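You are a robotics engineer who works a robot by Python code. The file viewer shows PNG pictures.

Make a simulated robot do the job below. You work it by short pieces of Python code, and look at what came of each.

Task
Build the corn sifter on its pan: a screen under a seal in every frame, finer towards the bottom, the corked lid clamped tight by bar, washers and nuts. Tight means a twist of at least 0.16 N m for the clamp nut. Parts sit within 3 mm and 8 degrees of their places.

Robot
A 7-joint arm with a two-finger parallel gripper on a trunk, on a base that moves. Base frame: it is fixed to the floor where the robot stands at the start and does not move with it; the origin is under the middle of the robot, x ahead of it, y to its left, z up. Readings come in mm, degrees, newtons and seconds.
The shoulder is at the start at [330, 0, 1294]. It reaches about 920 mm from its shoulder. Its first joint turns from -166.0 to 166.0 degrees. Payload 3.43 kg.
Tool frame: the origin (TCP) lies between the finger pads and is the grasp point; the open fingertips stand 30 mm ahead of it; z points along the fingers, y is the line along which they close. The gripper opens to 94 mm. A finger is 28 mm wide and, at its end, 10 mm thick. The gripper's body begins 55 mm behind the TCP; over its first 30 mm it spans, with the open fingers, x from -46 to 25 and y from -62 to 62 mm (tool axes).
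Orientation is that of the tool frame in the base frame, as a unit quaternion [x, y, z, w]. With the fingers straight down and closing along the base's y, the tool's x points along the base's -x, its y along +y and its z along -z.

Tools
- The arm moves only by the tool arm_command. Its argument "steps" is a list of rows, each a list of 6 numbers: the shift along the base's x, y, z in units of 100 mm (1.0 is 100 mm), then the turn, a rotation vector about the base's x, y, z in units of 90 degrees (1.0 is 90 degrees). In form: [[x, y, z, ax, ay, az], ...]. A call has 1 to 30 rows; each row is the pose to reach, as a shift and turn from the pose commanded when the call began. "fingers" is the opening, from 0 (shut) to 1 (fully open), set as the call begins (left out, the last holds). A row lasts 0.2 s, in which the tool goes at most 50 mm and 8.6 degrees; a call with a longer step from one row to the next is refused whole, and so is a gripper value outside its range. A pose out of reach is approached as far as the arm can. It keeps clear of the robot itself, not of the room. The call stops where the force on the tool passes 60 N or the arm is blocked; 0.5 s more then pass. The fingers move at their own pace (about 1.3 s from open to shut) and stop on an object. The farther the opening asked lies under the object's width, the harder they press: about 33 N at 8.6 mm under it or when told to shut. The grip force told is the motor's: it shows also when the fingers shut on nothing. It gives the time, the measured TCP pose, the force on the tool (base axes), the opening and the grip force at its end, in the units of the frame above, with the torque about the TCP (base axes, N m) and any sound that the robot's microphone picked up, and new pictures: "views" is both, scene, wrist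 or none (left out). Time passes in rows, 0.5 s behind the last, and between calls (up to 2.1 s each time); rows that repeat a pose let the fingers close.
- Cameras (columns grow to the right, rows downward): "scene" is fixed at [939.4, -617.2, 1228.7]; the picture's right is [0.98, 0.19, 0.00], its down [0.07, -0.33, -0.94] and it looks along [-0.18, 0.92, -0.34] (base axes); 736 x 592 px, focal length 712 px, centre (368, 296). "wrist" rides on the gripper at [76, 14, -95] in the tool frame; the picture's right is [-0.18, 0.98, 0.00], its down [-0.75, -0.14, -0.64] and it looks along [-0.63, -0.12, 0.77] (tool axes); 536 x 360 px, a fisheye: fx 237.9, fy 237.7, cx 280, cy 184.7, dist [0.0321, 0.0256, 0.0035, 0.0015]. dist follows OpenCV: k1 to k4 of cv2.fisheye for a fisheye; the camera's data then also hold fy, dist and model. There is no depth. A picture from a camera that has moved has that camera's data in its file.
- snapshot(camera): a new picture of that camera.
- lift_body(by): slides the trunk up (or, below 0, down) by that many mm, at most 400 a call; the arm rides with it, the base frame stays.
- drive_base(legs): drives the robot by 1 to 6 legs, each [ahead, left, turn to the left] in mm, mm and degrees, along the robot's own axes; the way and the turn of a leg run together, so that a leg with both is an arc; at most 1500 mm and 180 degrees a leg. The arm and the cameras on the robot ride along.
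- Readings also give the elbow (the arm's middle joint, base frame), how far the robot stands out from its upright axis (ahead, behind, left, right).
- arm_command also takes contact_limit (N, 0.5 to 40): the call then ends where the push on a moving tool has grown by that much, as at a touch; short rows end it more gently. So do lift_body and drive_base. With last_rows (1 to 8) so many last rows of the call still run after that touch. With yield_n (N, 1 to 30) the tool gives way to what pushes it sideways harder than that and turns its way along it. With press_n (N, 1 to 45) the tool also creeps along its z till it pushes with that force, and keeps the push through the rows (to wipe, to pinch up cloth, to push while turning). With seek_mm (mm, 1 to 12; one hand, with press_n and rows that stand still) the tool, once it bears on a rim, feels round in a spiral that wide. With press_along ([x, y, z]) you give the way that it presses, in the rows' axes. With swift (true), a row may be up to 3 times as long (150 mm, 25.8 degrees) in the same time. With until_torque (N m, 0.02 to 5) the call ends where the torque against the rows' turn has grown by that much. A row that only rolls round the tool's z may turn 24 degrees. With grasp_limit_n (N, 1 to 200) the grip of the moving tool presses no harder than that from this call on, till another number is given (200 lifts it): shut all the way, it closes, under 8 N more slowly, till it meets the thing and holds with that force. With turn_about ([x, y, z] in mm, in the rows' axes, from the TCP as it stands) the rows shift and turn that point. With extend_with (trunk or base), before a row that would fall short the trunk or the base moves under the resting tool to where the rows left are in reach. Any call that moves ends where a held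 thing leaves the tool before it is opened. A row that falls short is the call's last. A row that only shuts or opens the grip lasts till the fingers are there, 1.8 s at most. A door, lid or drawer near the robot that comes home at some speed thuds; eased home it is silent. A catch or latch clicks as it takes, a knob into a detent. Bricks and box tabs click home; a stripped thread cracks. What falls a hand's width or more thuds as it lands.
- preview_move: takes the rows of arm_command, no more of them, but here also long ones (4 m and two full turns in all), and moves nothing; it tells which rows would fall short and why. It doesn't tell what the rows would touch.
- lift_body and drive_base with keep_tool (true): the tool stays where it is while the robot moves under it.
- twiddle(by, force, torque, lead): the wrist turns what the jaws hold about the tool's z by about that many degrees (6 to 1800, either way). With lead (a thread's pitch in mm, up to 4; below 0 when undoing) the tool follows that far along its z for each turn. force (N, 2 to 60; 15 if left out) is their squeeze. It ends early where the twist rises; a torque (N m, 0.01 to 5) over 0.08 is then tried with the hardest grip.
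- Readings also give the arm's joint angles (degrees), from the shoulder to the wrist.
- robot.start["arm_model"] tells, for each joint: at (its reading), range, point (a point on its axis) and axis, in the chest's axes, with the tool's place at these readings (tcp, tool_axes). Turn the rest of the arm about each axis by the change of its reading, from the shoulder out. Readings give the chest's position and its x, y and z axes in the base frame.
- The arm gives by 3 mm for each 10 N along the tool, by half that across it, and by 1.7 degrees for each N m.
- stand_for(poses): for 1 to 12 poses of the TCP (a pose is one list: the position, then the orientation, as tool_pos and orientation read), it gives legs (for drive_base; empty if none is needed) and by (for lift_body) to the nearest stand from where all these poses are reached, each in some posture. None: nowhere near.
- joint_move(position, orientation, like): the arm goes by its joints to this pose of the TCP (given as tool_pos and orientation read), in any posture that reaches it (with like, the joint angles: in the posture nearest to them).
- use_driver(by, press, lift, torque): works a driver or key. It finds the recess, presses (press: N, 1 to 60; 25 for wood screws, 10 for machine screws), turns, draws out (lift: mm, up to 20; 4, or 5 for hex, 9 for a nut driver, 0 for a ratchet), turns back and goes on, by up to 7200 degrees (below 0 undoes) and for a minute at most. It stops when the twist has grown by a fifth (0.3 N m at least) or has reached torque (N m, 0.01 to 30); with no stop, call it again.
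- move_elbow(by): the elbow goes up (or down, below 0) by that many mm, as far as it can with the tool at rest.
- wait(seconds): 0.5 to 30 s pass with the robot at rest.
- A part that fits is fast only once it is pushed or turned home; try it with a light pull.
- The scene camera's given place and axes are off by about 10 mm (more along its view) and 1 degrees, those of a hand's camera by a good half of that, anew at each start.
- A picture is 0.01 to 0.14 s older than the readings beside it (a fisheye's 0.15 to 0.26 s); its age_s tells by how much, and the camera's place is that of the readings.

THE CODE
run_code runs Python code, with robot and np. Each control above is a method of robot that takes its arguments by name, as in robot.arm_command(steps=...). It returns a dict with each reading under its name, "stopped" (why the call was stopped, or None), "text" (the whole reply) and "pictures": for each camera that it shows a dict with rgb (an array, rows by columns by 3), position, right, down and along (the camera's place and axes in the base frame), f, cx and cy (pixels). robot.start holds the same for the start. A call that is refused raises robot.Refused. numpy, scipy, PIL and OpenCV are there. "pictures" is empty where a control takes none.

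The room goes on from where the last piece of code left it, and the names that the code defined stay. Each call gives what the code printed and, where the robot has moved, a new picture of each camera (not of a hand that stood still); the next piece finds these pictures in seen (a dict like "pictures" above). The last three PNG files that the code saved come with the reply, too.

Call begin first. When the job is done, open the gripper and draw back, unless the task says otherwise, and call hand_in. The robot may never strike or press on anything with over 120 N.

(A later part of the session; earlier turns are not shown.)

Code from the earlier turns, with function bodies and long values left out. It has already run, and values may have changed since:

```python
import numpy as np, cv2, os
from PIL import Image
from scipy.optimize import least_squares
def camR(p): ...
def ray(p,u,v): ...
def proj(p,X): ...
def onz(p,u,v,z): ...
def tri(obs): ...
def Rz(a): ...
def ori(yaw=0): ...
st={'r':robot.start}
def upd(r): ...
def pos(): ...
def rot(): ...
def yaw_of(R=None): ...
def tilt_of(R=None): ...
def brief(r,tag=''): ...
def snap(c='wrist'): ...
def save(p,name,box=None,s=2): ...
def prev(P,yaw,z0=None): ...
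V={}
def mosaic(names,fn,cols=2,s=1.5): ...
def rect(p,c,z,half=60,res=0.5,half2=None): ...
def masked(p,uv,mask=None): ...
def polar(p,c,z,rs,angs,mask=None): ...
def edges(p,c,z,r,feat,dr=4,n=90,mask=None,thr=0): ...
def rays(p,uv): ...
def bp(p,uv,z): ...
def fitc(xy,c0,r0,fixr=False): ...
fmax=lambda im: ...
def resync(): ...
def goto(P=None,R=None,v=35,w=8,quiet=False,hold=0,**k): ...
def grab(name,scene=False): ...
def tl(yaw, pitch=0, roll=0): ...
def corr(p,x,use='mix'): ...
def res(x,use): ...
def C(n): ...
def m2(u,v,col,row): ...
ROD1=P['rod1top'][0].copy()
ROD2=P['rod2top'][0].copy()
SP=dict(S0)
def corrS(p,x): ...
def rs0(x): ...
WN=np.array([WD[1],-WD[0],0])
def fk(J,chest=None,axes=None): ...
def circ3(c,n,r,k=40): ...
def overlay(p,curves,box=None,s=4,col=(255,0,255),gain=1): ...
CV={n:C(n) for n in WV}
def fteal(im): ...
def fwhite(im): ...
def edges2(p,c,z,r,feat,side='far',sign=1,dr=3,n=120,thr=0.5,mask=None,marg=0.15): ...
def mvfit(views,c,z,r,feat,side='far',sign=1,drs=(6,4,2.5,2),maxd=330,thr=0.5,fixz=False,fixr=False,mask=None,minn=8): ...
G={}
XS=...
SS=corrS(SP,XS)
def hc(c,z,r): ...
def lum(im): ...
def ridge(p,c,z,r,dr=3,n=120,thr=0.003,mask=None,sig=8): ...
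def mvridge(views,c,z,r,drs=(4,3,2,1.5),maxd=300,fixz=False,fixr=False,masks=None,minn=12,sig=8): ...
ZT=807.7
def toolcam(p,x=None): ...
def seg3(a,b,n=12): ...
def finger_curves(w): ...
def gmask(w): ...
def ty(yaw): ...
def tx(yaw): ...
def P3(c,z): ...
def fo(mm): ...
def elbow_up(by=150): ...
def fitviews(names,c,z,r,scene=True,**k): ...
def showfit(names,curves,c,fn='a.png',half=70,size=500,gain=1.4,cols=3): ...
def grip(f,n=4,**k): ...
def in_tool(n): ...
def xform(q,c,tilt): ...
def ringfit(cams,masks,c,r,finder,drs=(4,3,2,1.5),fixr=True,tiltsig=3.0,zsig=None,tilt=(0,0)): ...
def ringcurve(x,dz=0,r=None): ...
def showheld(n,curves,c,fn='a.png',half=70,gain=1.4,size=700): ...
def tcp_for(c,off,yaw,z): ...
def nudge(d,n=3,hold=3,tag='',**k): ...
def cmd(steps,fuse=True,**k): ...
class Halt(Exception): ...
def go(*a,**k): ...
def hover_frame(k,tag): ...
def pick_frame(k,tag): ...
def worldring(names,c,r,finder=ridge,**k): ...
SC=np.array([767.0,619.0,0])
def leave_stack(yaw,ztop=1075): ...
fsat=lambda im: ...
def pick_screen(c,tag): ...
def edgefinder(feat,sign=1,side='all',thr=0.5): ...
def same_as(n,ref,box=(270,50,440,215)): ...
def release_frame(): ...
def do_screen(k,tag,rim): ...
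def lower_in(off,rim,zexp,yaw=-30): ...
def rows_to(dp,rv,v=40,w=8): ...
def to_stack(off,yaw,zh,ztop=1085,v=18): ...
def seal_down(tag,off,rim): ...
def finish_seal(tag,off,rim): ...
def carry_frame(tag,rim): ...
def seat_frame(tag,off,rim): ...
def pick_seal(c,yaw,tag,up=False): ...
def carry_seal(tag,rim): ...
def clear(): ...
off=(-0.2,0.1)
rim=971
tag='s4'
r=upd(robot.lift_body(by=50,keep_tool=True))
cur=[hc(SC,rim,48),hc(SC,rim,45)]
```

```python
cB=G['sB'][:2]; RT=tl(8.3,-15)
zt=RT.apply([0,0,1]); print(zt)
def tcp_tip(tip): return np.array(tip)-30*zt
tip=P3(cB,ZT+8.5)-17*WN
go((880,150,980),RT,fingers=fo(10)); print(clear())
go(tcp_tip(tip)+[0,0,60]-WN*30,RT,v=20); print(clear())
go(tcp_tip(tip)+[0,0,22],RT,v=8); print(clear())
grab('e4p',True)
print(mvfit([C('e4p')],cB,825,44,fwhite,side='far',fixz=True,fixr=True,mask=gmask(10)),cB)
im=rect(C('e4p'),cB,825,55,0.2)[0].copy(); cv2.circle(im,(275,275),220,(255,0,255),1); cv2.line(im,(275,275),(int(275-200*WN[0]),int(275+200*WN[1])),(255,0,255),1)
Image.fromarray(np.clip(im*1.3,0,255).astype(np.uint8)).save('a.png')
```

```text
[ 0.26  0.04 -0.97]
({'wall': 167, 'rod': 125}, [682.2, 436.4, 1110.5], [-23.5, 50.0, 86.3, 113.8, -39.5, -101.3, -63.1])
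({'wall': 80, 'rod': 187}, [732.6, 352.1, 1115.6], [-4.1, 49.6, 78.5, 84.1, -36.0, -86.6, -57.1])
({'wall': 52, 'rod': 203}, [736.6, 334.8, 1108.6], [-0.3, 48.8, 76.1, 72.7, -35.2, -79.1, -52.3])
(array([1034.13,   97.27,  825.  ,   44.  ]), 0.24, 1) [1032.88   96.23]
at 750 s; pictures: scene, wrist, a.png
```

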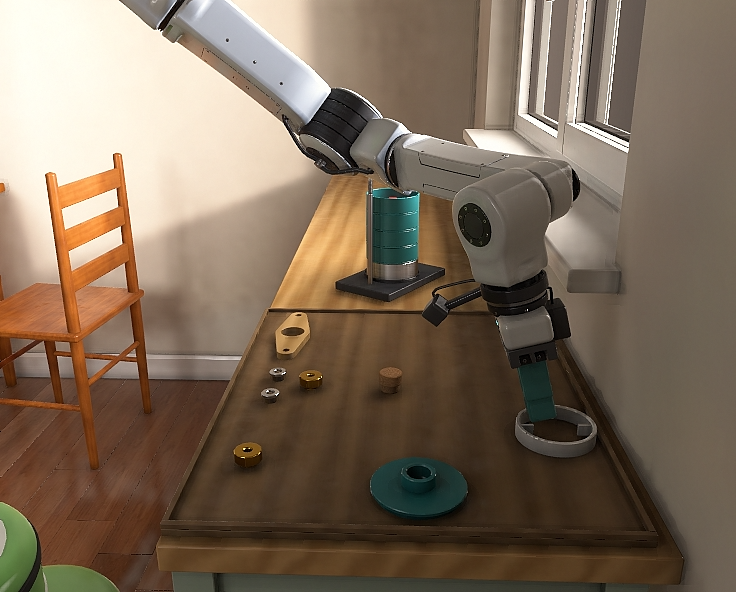

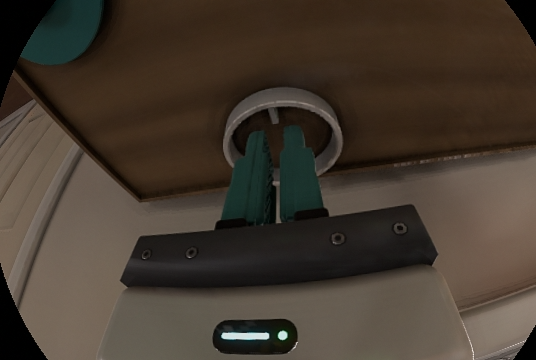

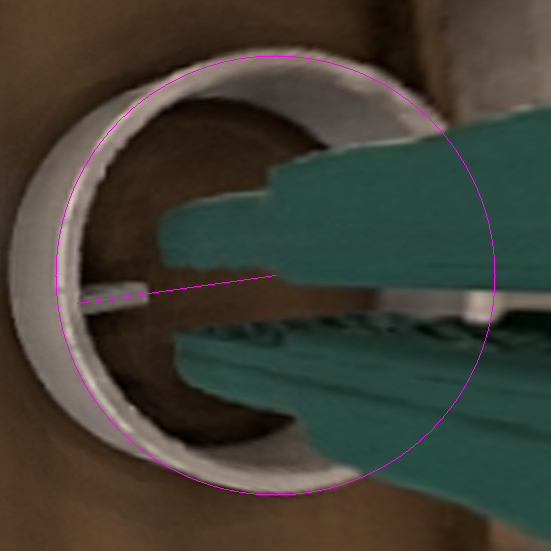

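```python
elbow_up(70); print(clear())
tip=tip+[0.5,0.4,0]
go(tcp_tip(tip),RT,v=2,contact_limit=3); brief(st['r'])
r=grip(0)
if not 1.0<r['grip_width']<5: raise Halt('grip')
go(tcp_tip(tip)+[0,0,6],RT,v=2); grab('e4q',True)
go(tcp_tip(tip)+[0,0,6]-110*WN,RT,v=8); 
r=goto(tcp_tip(tip)+[0,0,-1.5]-110*WN,RT,v=0.8,contact_limit=2.5)
grip(fo(10))
go(tcp_tip(tip)+[0,0,40]-110*WN,RT,v=5,contact_limit=3); grab('e4r',True)
cB2=P3(cB,0)-110*WN
x=mvfit([C('e4r')],cB2,825,44,fwhite,side='far',fixz=True,fixr=True,mask=gmask(10)); print(x,cB2,clear())
```

```text
({'wall': 48, 'rod': 235}, [782.4, 344.1, 1185.6], [1.6, 64.0, 98.1, 69.9, -53.2, -67.1, -64.6])
 t 753.6 pos [1009.3, 91.9, 845.1] yaw 8.3 tilt [14.87  2.11] F [0.5, -0.2, 0.0] T [0.02, -0.01, -0.03] w 10.7 gf 0.0   
grip t 755.0 pos [1009.5, 92.0, 844.7] yaw 8.3 tilt [14.87  2.11] F [0.1, -0.2, -0.1] T [0.03, -0.02, 0.01] w 2.7 gf 32.9   
 t 762.5 pos [899.7, 77.6, 844.2] yaw 8.3 tilt [14.87  2.11] F [0.6, 0.4, 1.2] T [-0.01, 0.04, -0.03] w 2.7 gf 33.4 STOP stopped in row 10: the force on the tool changed by as much as was asked; the commanded pose now lies on the row's line, as far along as the tool got 
grip t 764.1 pos [899.8, 77.7, 843.8] yaw 8.3 tilt [14.87  2.11] F [0.5, -0.3, 0.6] T [-0.01, 0.0, 0.03] w 10.6 gf 0.1   
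(array([922.42,  80.09, 825.  ,  44.  ]), 0.1, 1) [924.03  80.38   0.  ] ({'wall': 155, 'rod': 199}, [766.4, 379.8, 1172.6], [-5.4, 62.9, 103.4, 94.9, -46.2, -77.7, -81.4])
at 767 s; pictures: scene, wrist
```

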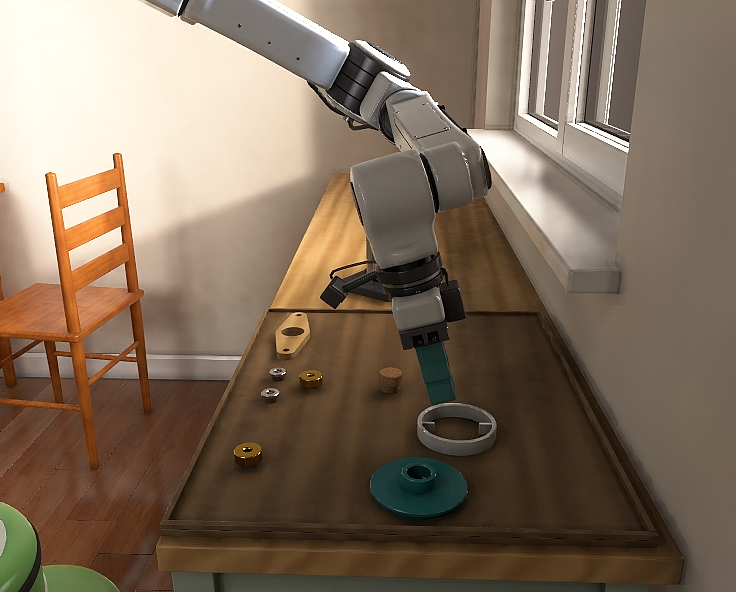

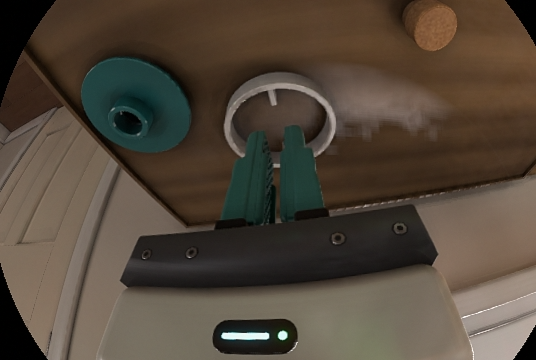

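```python
def keep_low(lim=76):
    j=st['r']['joint angles']
    if j[1]>lim:
        r=upd(robot.move_elbow(by=-float(max(20,(j[1]-lim+3)*6.5)))); print('elbow down',j[1],'->',r['joint angles'][1])
def carry_seal(tag,rim):
    K=dict(v=5,w=1.5,contact_limit=8)
    go((850,220,1065),-30,**K); print(clear()); keep_low()
    go((810,400,1065),-30,**K); print(clear())
    off=(0.2,0.1)
    go(tcp_for(SC,off,-30,1065),-30,**K)
    grab(tag+'d',True); m=gmask(st['r']['grip_width'])
    print(mvfit([in_tool(tag+'d')],(0,0),17,44,fwhite,side='far',fixz=True,fixr=True,mask=m), mvfit([in_tool(tag+'d')],(0,0),17,39,fwhite,side='near',sign=-1,fixz=True,mask=m,drs=(2,1.5)))
    seal_down(tag,off,rim)
    return off
pick_seal(np.array([923,80.2]),8.3,'e4')
off=carry_seal('e4',971)
```

```text
({'wall': 77, 'rod': 220}, [777.5, 370.2, 1188.7], [-3.0, 64.5, 96.3, 82.3, -65.3, -81.2, -65.9])
({'wall': 78, 'rod': 211}, [767.7, 361.8, 1163.0], [-2.1, 60.4, 97.4, 77.0, -62.1, -77.4, -63.3])
(array([924.59,  79.24, 825.  ,  44.  ]), 0.2, 1) [923.   80.2]
grip t 776.8 pos [922.9, 79.9, 840.1] yaw 8.3 tilt [0.45 0.15] F [0.2, -0.3, 0.5] T [0.02, 0.01, -0.03] w 56.0 gf 0.0   
 t 780.6 pos [922.1, 81.1, 899.6] yaw 8.3 tilt [0.45 0.15] F [-0.1, -0.4, 0.3] T [0.02, 0.01, 0.02] w 56.0 gf 0.2   
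({'wall': 130, 'rod': 236}, [711.6, 517.5, 1284.8], [-28.8, 80.8, 95.8, 113.7, -79.0, -88.6, -30.8])
elbow down 80.8 -> 72.9
({'wall': 161, 'rod': 207}, [546.0, 596.5, 1253.1], [-58.3, 75.4, 92.1, 115.5, -75.7, -94.5, -2.3])
(array([-1.07, -0.38, 17.  , 44.  ]), 0.25, 1) (array([-1.69, -0.18, 17.  , 40.14]), 0.15, 1)
 t 814.4 pos [767.1, 618.3, 1012.0] yaw -30.1 tilt [0.17 0.19] F [0.2, -0.4, -0.7] T [-0.01, -0.01, -0.01] w 56.0 gf 0.1
at 814 s; pictures: scene, wrist, a.png
```

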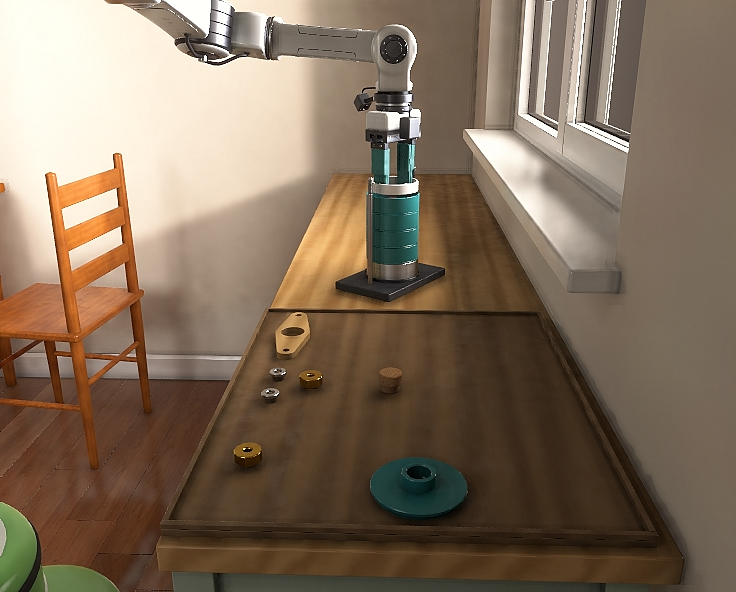

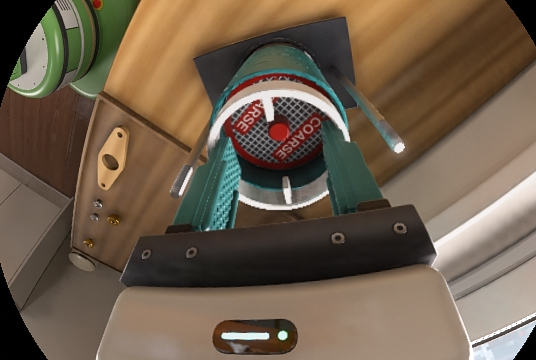

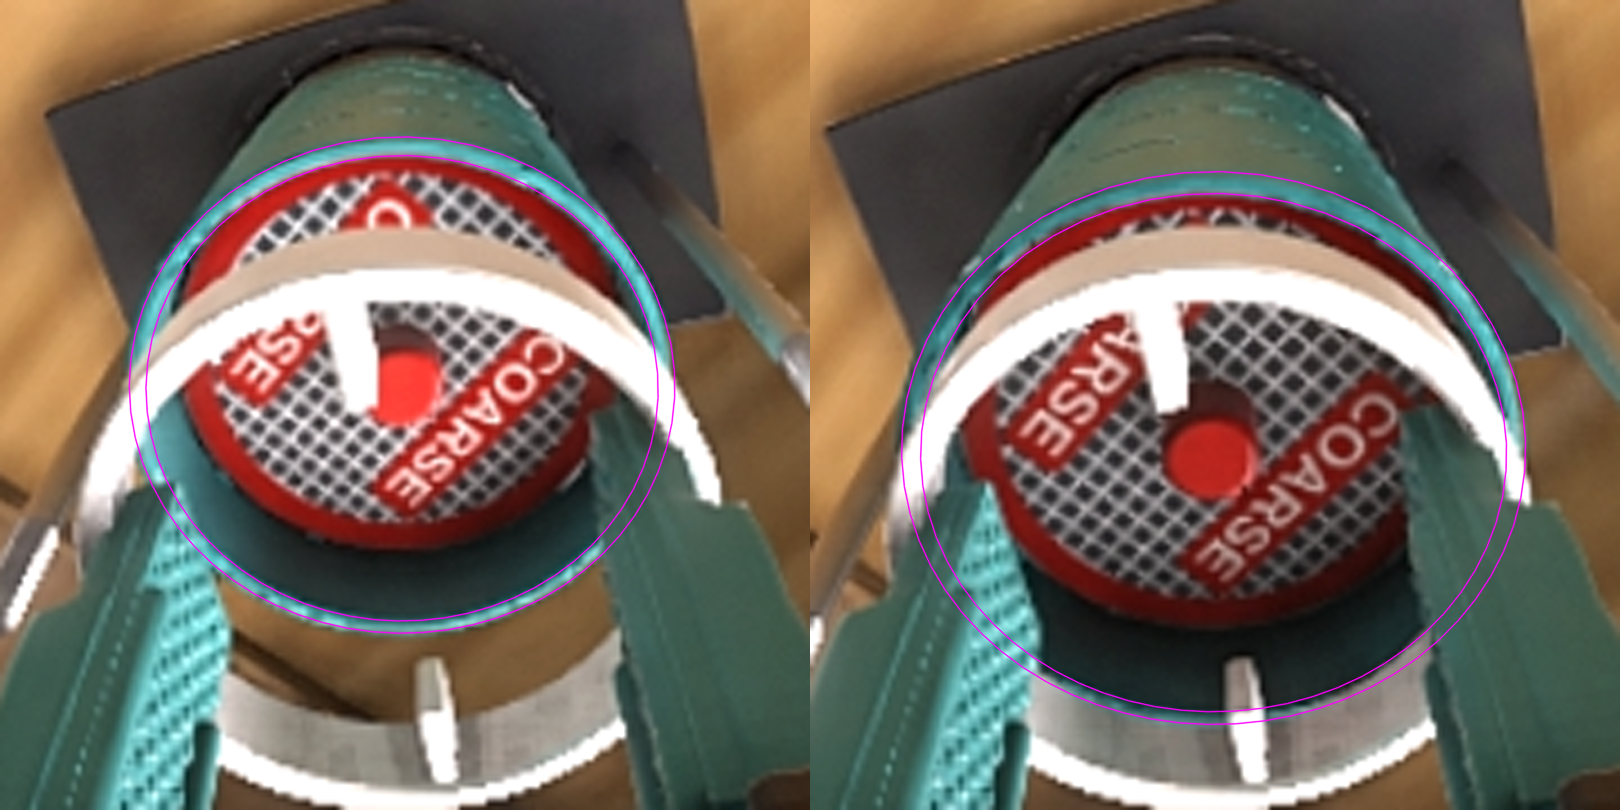

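```python
finish_seal('e4',(-0.9,-0.1),970.6)
leave_stack(-30); print(clear())
```

```text
t 818.8 pos [765.7, 620.1, 997.0] yaw -30.1 tilt [0.17 0.19] F [0.1, 0.4, -0.9] T [-0.03, -0.01, 0.02] w 56.0 gf 0.0   
     err [-0.57  0.56 -0.6 ] [ 0.19 -0.17 -0.13]
 t 822.5 pos [766.3, 619.9, 981.6] yaw -30.1 tilt [0.14 0.08] F [0.1, -0.7, 1.7] T [0.0, -0.05, -0.03] w 56.0 gf 0.1 STOP stopped in row 16: the force on the tool changed by as much as was asked; the commanded pose now lies on the row's line, as far along as the tool got 
seated 981.6 980.7
press t 823.8 pos [766.2, 620.1, 981.4] yaw -30.2 tilt [ 0.22 -0.06] F [-0.7, -0.8, 5.1] T [0.0, -0.17, 0.03] w 56.0 gf 0.0   
relax t 825.1 pos [766.4, 618.7, 981.6] yaw -30.3 tilt [0. 0.] F [0.0, 0.6, 1.3] T [0.0, -0.13, -0.01] w 56.0 gf 0.0   
grip t 826.7 pos [766.2, 618.2, 981.9] yaw -30.3 tilt [ 0.11 -0.03] F [-0.5, 0.1, 0.4] T [-0.02, 0.02, 0.01] w 41.2 gf 0.0   
({'wall': 155, 'rod': 216}, [541.6, 602.7, 1263.2], [-59.0, 76.6, 90.8, 112.8, -77.4, -94.7, 1.2])
at 834 s; pictures: scene, wrist, b.png
```

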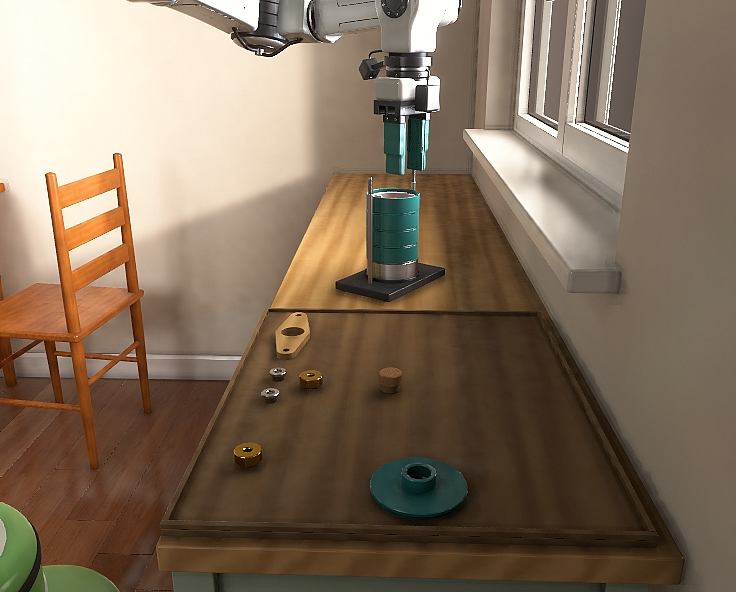

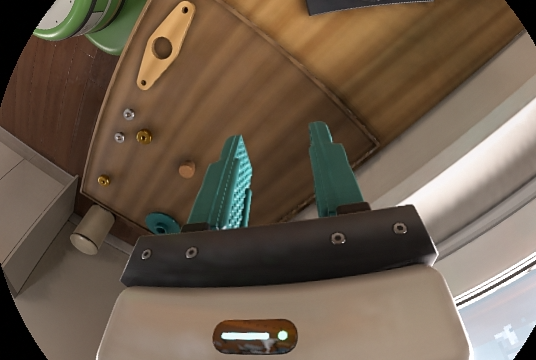

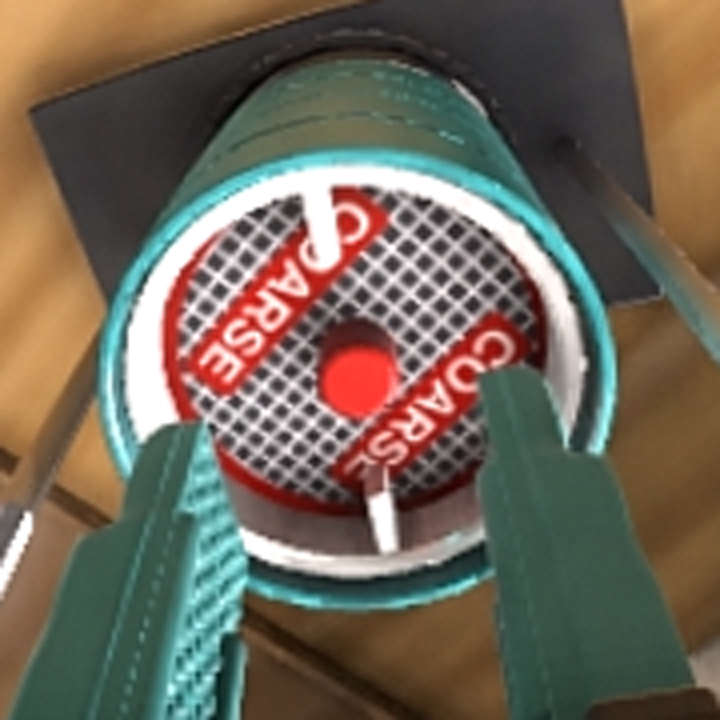

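```python
go((840,250,1000),-30,fingers=fo(60)); 
ck=onz(SS,390,371,832); print(ck)
go(P3(ck,890),-30,v=20); print(clear()); grab('k1',True)
go(P3(G['lid'],940),-30); go(P3(G['lid'],880),-30,v=20); grab('l1',True); print(clear())
go(P3(G['lid'],880),40); grab('l2',True)
CV.update({n:C(n) for n in ('k1','l1','l2','s1a','e4r','f2a','f4a')})
SP2=dict(SP); SP2['rgb']=np.mean([V[n]['rgb'] for n in ('e4d_s','e4e_s','e4f_s','e4h_s')],0).astype(np.uint8); SS2=corrS(SP2,XS)
ims=[overlay(SS2,[],(370,360,410,400),15,gain=1.6),overlay(SS2,[],(365,430,475,540),600/110,gain=1.8),overlay(SS2,[],(265,305,325,365),10,gain=1.4)]
ims=[cv2.resize(i,(600,600)) for i in ims]
mosaic(ims,'a.png',3,1)
mosaic([overlay(C(n),[],(200,50,360,210),3.75,gain=1.5) for n in ('k1','l1','l2')],'b.png',3,1)
```

```text
[832.44 179.8  832.  ]
({'wall': 153, 'rod': 123}, [679.9, 467.8, 1136.6], [-28.5, 56.7, 103.8, 103.7, -54.7, -86.6, -25.9])
({'wall': 124, 'rod': 272}, [774.6, 269.2, 1134.9], [13.4, 54.5, 84.6, 73.7, -54.5, -84.6, -32.0])
at 846 s; pictures: scene, wrist, a.png, b.png
```

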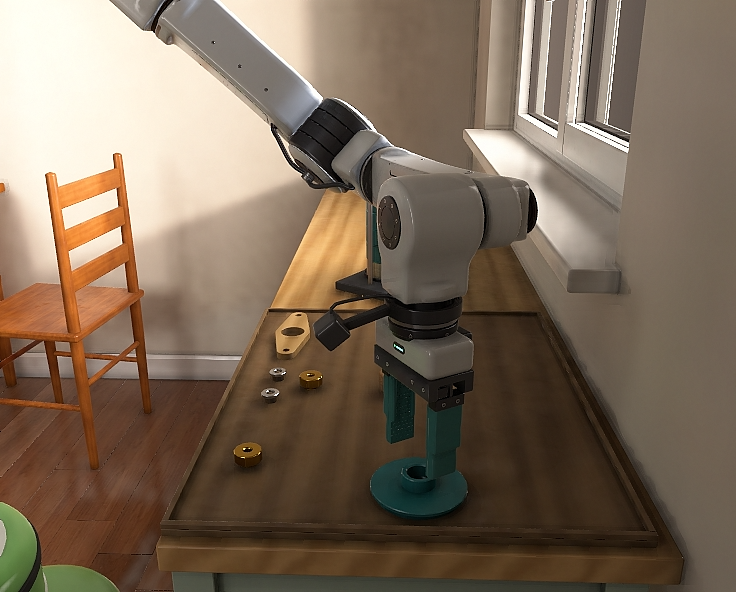

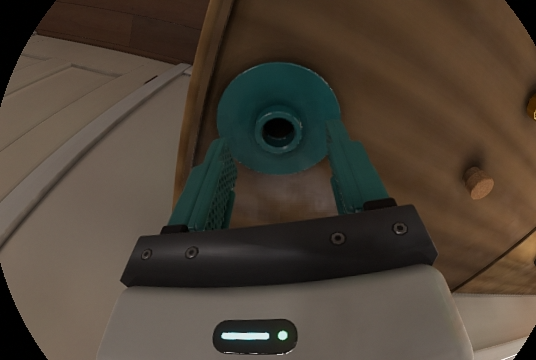

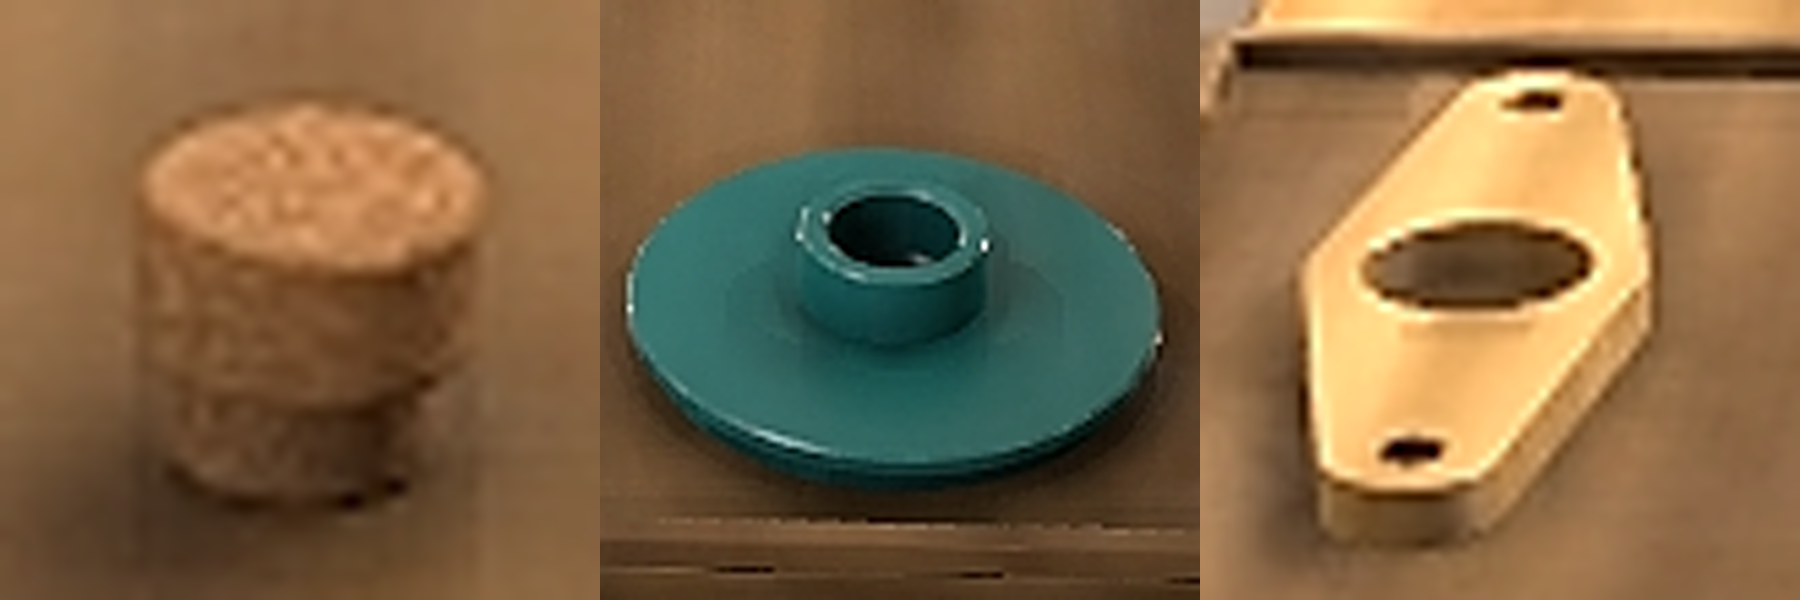

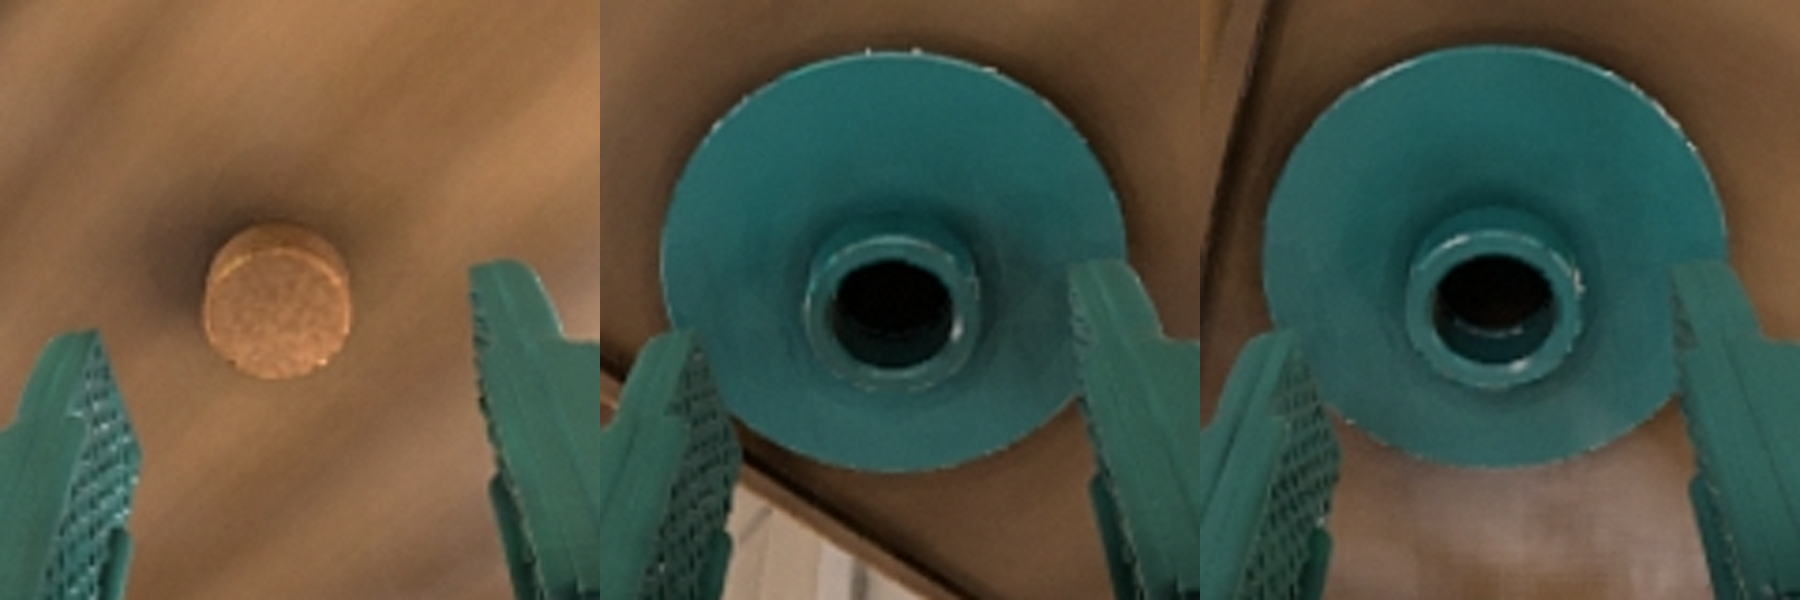

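```python
fgr=lambda im:im[...,1]-im[...,0]
def mv(names,c,z,r,feat,**k):
    x=np.array([c[0],c[1],z,r],float)
    vs=[SS2 if n=='SS' else C(n) for n in names]
    return mvfit(vs,c,z,r,feat,mask=BODYM,**k)
BODYM=None
def mvfit2(names,c,z,r,feat,side='far',sign=1,drs=(3,2,1.5),thr=0.3,fixz=False,fixr=False,minn=8):
    x=np.array([c[0],c[1],z,r],float); vs=[(SS2,None) if n=='SS' else (C(n),gmask(V[n]['w'])) for n in names]
    for dr in drs:
        E=[]
        for p,m in vs:
            e=edges2(p,x[:2],x[2],x[3],feat,side,sign,dr,thr=thr,mask=m,n=60)
            if len(e)>=minn: E.append((np.array(p['position']),rays(p,e),200 if m is not None else 400))
        def f(y):
            o=[]; zz=z if fixz else y[2]; rr=r if fixr else y[3]
            for O,d,k in E:
                t=(zz-O[2])/d[:,2]; X=O+d*t[:,None]; o.append((np.hypot(X[:,0]-y[0],X[:,1]-y[1])-rr)*k/t)
            return np.concatenate(o)
        s_=least_squares(f,x,loss='cauchy',f_scale=0.6); x=s_.x
        if fixz: x[2]=z
        if fixr: x[3]=r
    return x,round(float(np.median(abs(s_.fun))),2),len(E)
LV=['l1','l2','h4','r1','r8','v2','v3','t2','t5','e4r','f3a','SS']
print('lid',mvfit2(LV,G['lid'],818.4,48,fgr))
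print('neck hole',mvfit2(LV,G['lid'],832,12,lum,side='all',sign=-1))
KV=['k1','s1a','t1','t2','t3','t4','t5','t6','v5','v6','v7','v10','r2','r7','e4r','SS']
print('cork',mvfit2(KV,ck,832,14,lambda im:im[...,0]))
BV=['v4','h1','v5','v8','e1a','e1b','e2a','SS']
fr=lambda im:im[...,0]
print('bar hole',mvfit2(BV,onz(SS2,292.7,331.5,820),820,18,fr,side='near',sign=-1,drs=(5,3,2)))
print('bar e1',mvfit2(BV,onz(SS2,285.8,349.6,820),820,5,fr,side='all',sign=-1,drs=(3,2,1.5)))
print('bar e2',mvfit2(BV,onz(SS2,298.3,314.6,820),820,5,fr,side='all',sign=-1,drs=(3,2,1.5)))
```

```text
lid (array([893.89, -36.39, 817.1 ,  48.03]), 0.3, 12)
neck hole (array([893.83, -36.55, 830.72,  11.95]), 0.35, 12)
cork (array([833.2 , 175.34, 832.86,  14.23]), 0.34, 16)
bar hole (array([661.89, 318.26, 817.43,  17.56]), 0.21, 8)
bar e1 (array([674.36, 245.75, 820.29,   5.87]), 0.48, 6)
bar e2 (array([652.36, 385.15, 817.68,   4.61]), 0.18, 7)
at 846 s; pictures: none, as the robot has not moved
```

```python
cl=np.array([893.85,-36.45])
go(P3(cl,880),-30,fingers=fo(50)); elbow_up(60)
go(P3(cl,865),-30,v=8); go(P3(cl,849),-30,v=2,contact_limit=4); brief(st['r'])
r=grip(0)
if not 29<r['grip_width']<36: raise Halt('grip')
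go(P3(cl,856),-30,v=3); go(P3(cl,930),-30,v=15)
go((850,220,1065),-30,v=25); print(clear()); keep_low()
grab('l3',True); m=gmask(st['r']['grip_width'])
print(mvfit([in_tool('l3')],(0,0),31.5,48,fgr,side='far',fixz=True,mask=m,drs=(3,2)),mvfit([in_tool('l3')],(0,0),18,12,lum,side='all',sign=-1,fixz=True,mask=m,drs=(2,1.5)))
go((810,400,1065),-30,v=20)
off=(0,0)
go(tcp_for(SC,off,-30,1065),-30,v=20)
go(tcp_for(SC,off,-30,1045),-30,v=5,contact_limit=4); grab('l4',True)
go(tcp_for(SC,off,-30,1018),-30,v=5,contact_limit=4); grab('l5',True); brief(st['r'])
cur=[hc(SC,971,48),hc(SC,971,45)]
mosaic([overlay(C('l4'),cur,(190,30,370,210),4.5,gain=1.1),overlay(in_tool('l5'),[hc((0,0),31.5,48),hc((0,0),18,12),hc((0,0),18,17)],(190,30,370,210),4.5,gain=1.1)],'a.png',2,1)
Image.fromarray(overlay(corrS(V['l5_s'],XS),[],(350,150,440,230),10,gain=1.3)).save('b.png')
```

```text
t 853.0 pos [894.7, -35.5, 849.1] yaw -29.9 tilt [-0.03 -0.11] F [-0.9, -0.5, 0.3] T [-0.02, -0.01, 0.01] w 50.9 gf 0.0   
grip t 854.9 pos [894.5, -35.5, 848.7] yaw -29.9 tilt [-0.03 -0.11] F [1.2, -0.2, -0.4] T [-0.01, 0.06, 0.01] w 33.0 gf 33.9   
({'wall': 130, 'rod': 268}, [717.7, 519.4, 1320.2], [-28.1, 86.1, 100.6, 113.4, -82.2, -81.9, -31.5])
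elbow down 86.1 -> 72.9
(array([ 0.3 , -0.1 , 31.5 , 48.02]), 0.13, 1) (array([-0.65, -0.41, 18.  , 12.99]), 0.2, 1)
 t 872.7 pos [767.4, 618.9, 1019.6] yaw -29.9 tilt [-0.03 -0.11] F [0.0, 0.9, -0.8] T [-0.02, 0.01, -0.02] w 33.0 gf 33.3
at 873 s; pictures: scene, wrist, a.png, b.png
```

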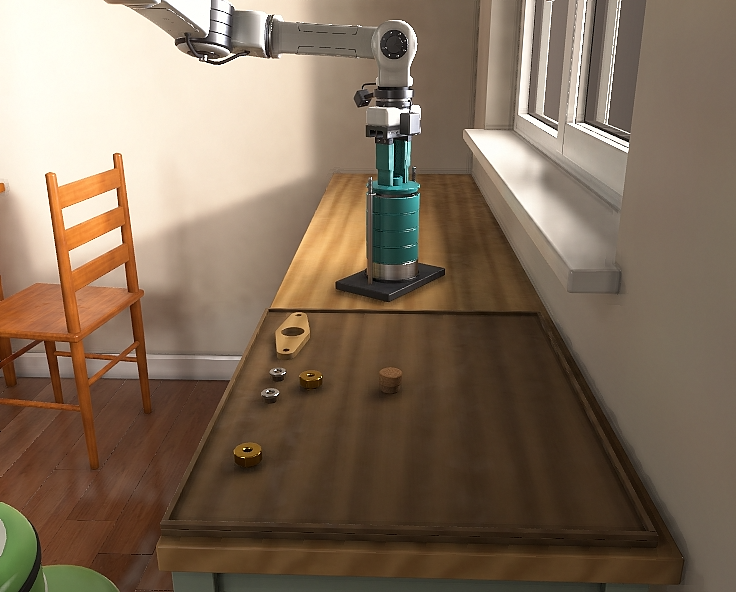

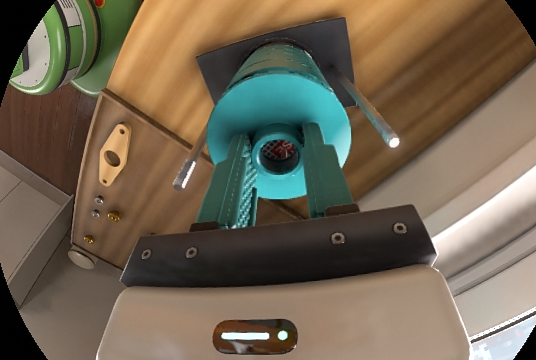

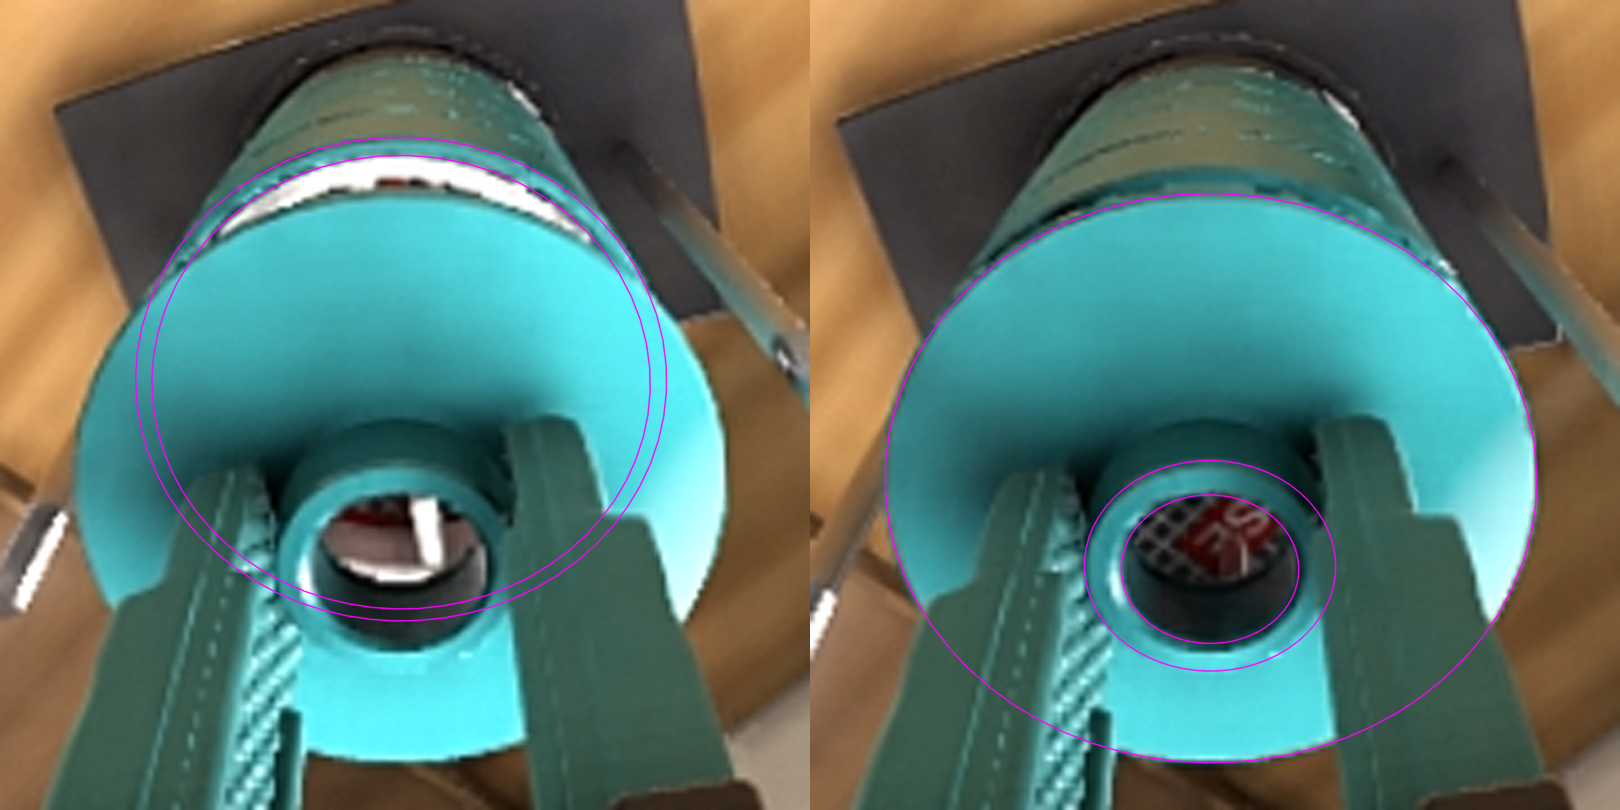

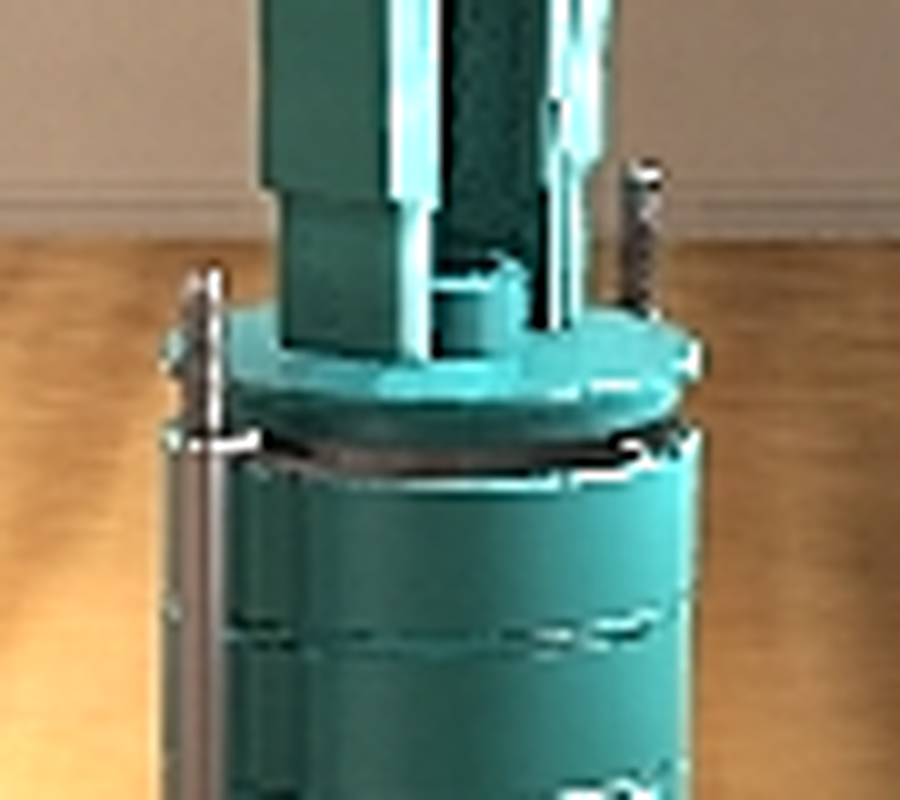

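```python
off=(0.1,0)
r=goto(tcp_for(SC,off,-30,999),-30,v=0.8,contact_limit=4)
r=nudge((0,0,-2),tag='press')
if abs(r['tool_pos'][2]-1006.3)<2:
    r=nudge((0,0,-3),tag='press more'); r=nudge((0,0,4.8),tag='relax')
grab('l6',True)
Image.fromarray(overlay(corrS(V['l6_s'],XS),[],(350,150,440,230),10,gain=1.3)).save('b.png')
```

```text
t 876.6 pos [767.7, 619.7, 1006.6] yaw -29.9 tilt [-0.03 -0.11] F [0.3, 0.2, -1.2] T [0.03, 0.02, 0.02] w 33.0 gf 33.0 STOP stopped in row 17: the force on the tool changed by as much as was asked; the commanded pose now lies on the row's line, as far along as the tool got 
press t 877.9 pos [766.9, 619.0, 1006.4] yaw -29.9 tilt [-0.03 -0.11] F [-0.8, -0.6, 2.5] T [-0.02, 0.02, 0.03] w 33.0 gf 32.9   
press more t 879.2 pos [767.0, 619.1, 1006.3] yaw -29.9 tilt [-0.06 -0.22] F [-1.1, -0.9, 11.5] T [-0.05, 0.05, 0.01] w 33.0 gf 32.8   
relax t 880.5 pos [767.0, 619.1, 1006.4] yaw -29.9 tilt [-0.03 -0.11] F [-0.7, -0.5, 1.8] T [0.0, -0.02, 0.0] w 33.0 gf 33.1
at 881 s; pictures: scene, wrist, b.png
```

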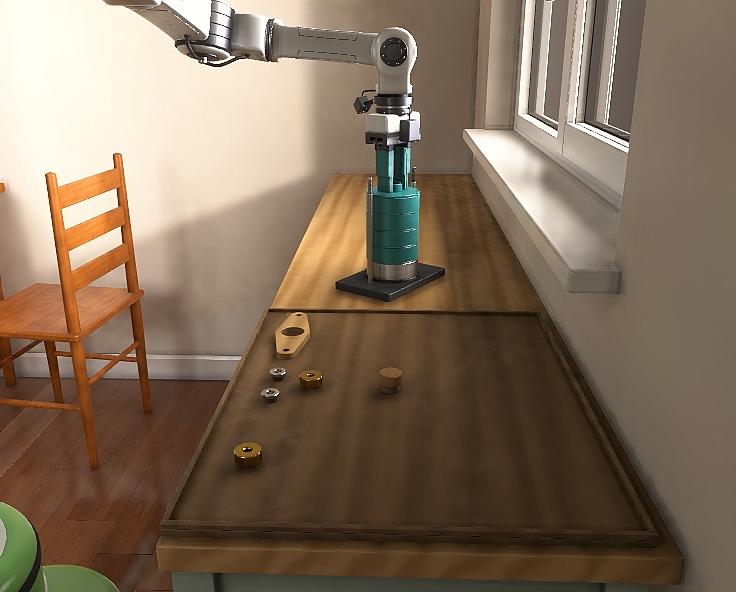

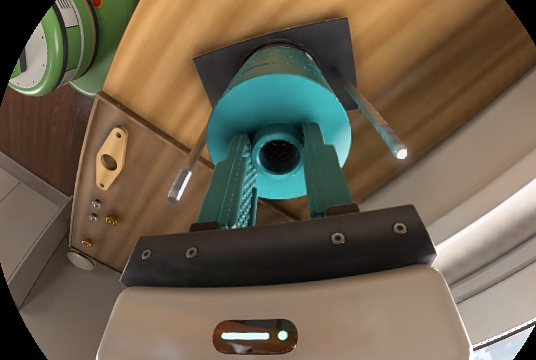

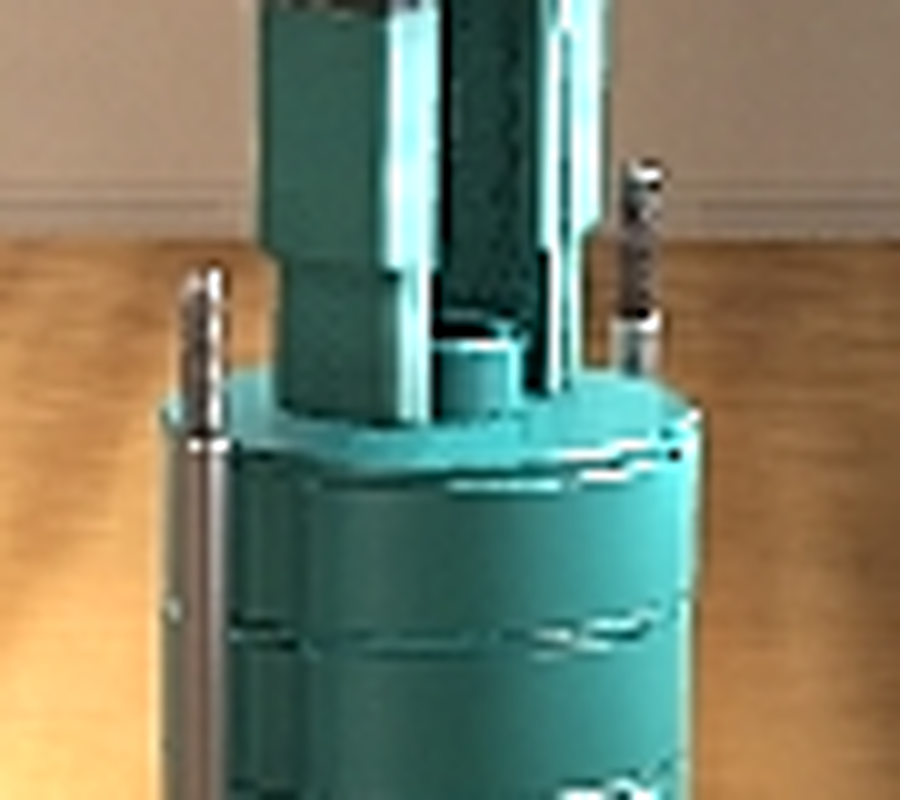

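```python
grip(fo(46))
c0=st['cp'].copy(); go(P3(c0,1050),None,v=6,contact_limit=4)
go(P3(SC,1052),-26,fingers=1); grab('o1',True)
go(P3(SC,1052)+[0,30,0],-116); grab('o2',True); print(clear())
go(P3(SC,1052)+[10,40,0],-150); grab('o3',True); print(clear())
go(P3(SC,1052),-70);go(P3(SC,1052)+[-10,-20,0],20); grab('o4',True)
go(P3(SC,1052)+[-15,-30,0],64); grab('o5',True); print(clear())
ims=[]
for R_ in (ROD1,ROD2):
    for n in ('o1','o2','o3','o4','o5'):
        im=rect(C(n),R_,1008,10,0.0625)[0].copy(); cv2.circle(im,(160,160),48,(255,0,255),1); ims.append(im)
mosaic(ims,'a.png',5,1)
print(mvfit2(['o1','o2','o3','o4','o5'],SC,975,48,fgr), mvfit2(['o1','o2','o3','o4','o5'],SC,988.5,12,lum,side='all',sign=-1))
```

```text
grip t 882.4 pos [767.1, 619.3, 1006.0] yaw -29.9 tilt [-0.06 -0.22] F [0.4, 0.2, -0.3] T [0.02, -0.03, 0.0] w 46.8 gf 0.0   
({'wall': 233, 'rod': 207}, [438.1, 615.8, 1292.9], [-75.0, 82.1, 95.4, 88.2, -82.5, -84.1, 126.9])
({'wall': 225, 'rod': 205}, [454.0, 616.9, 1296.5], [-73.3, 82.2, 95.2, 84.9, -82.8, -84.0, 162.5])
({'wall': 246, 'rod': 205}, [426.2, 590.7, 1214.6], [-78.2, 67.8, 83.4, 101.5, -69.3, -100.2, -59.1])
(array([766.88, 619.2 , 974.74,  48.07]), 0.29, 5) (array([767.29, 619.35, 988.92,  12.29]), 0.35, 5)
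at 900 s; pictures: scene, wrist, a.png
```

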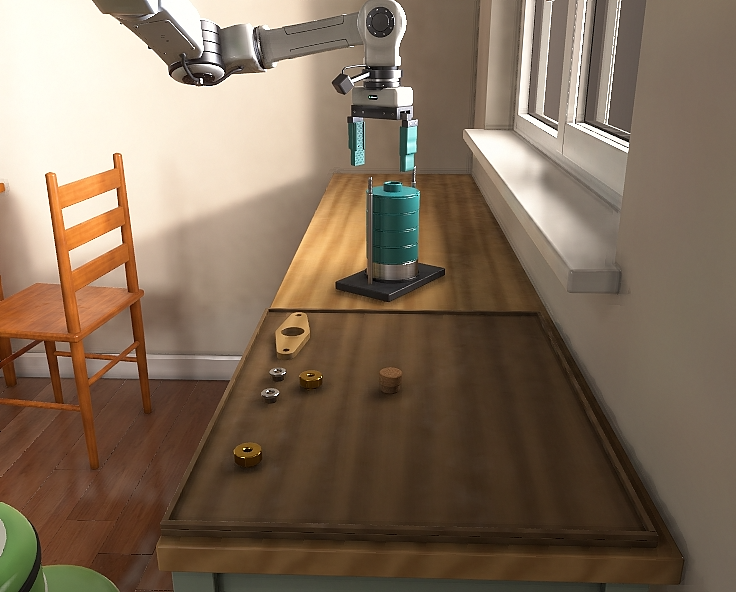

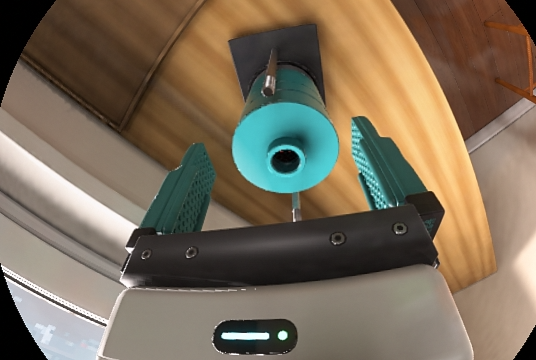

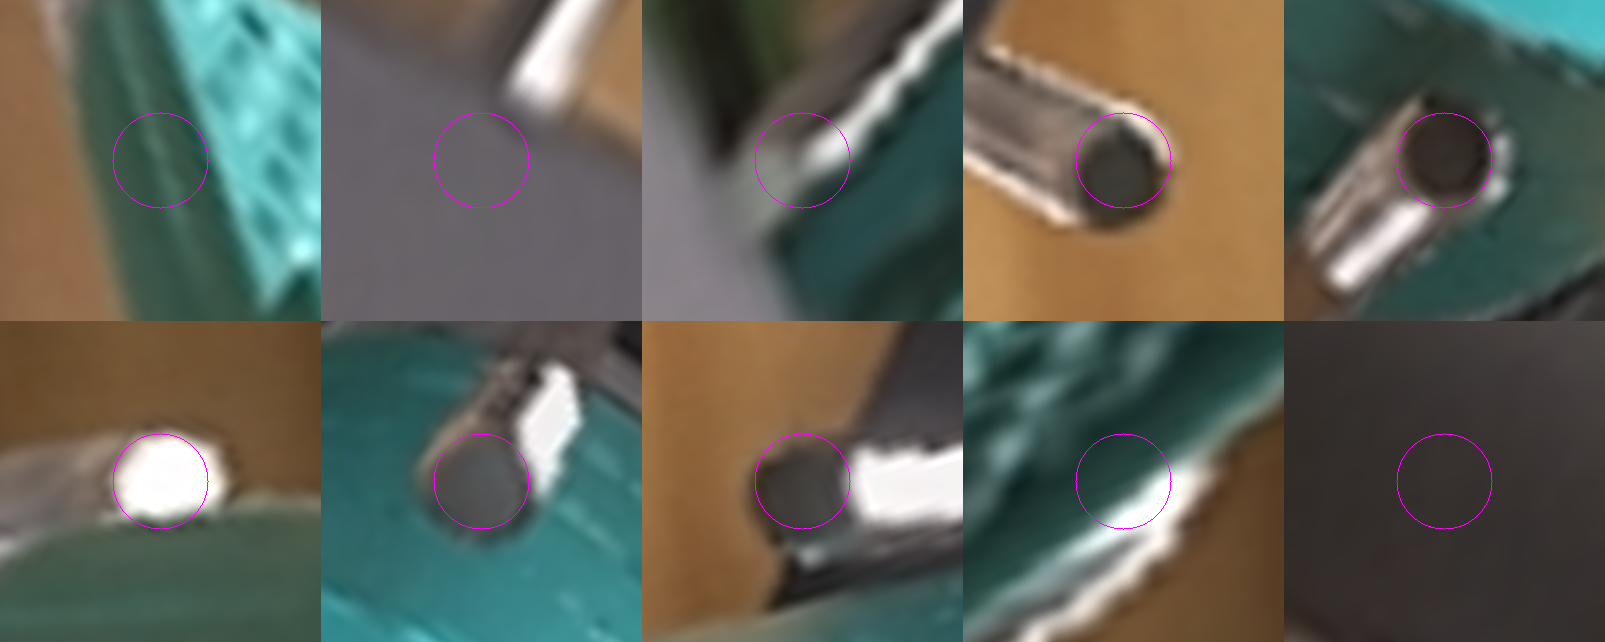

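```python
ROD1=np.array([737.45,558.2,1008.5]); ROD2=np.array([796.6,681.0,1008.5]); LC=np.array([767.05,619.25,0])
go((780,560,1075),-30); go((830,300,1050),-30,fingers=fo(44))
ck=np.array([833.2,175.35])
go(P3(ck,950),-30); elbow_up(70); go(P3(ck,872),-30,v=15); print(clear())
go(P3(ck,853),-30,v=3,contact_limit=3)
r=grip(0)
if not 23<r['grip_width']<31: raise Halt('grip')
go(P3(ck,860),-30,v=3); go(P3(ck,930),-30,v=15)
go((850,220,1065),-30,v=25); keep_low()
grab('k2',True); m=gmask(st['r']['grip_width'])
go((810,400,1065),-30,v=20)
go(P3(LC,1065),-30,v=20)
go(P3(LC,1042),-30,v=5,contact_limit=3); grab('k3',True); brief(st['r'])
mosaic([overlay(in_tool('k2'),[hc((0,0),20,14.2),hc((0,0),32.5,14.2),hc((0,0),45.3,10.5)],(235,95,325,185),8,gain=1.2),overlay(C('k3'),[hc(LC,988.7,12),hc(LC,988.7,17)],(235,95,325,185),8,gain=1.1)],'a.png',2,1)
Image.fromarray(overlay(corrS(V['k3_s'],XS),[],(360,140,430,210),10,gain=1.3)).save('b.png')
```

```text
({'wall': 153, 'rod': 144}, [706.9, 466.5, 1173.7], [-23.2, 64.0, 111.2, 100.7, -59.8, -76.4, -31.2])
grip t 914.1 pos [833.5, 174.0, 853.1] yaw -29.9 tilt [-0.25 -0.05] F [-0.4, -0.3, 0.6] T [-0.01, -0.05, -0.03] w 28.5 gf 32.9   
elbow down 80.5 -> 72.0
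 t 928.1 pos [765.8, 618.5, 1041.9] yaw -30.0 tilt [0.39 0.13] F [0.2, -0.4, -0.1] T [-0.01, 0.0, 0.0] w 28.5 gf 33.2
at 928 s; pictures: scene, wrist, a.png, b.png
```

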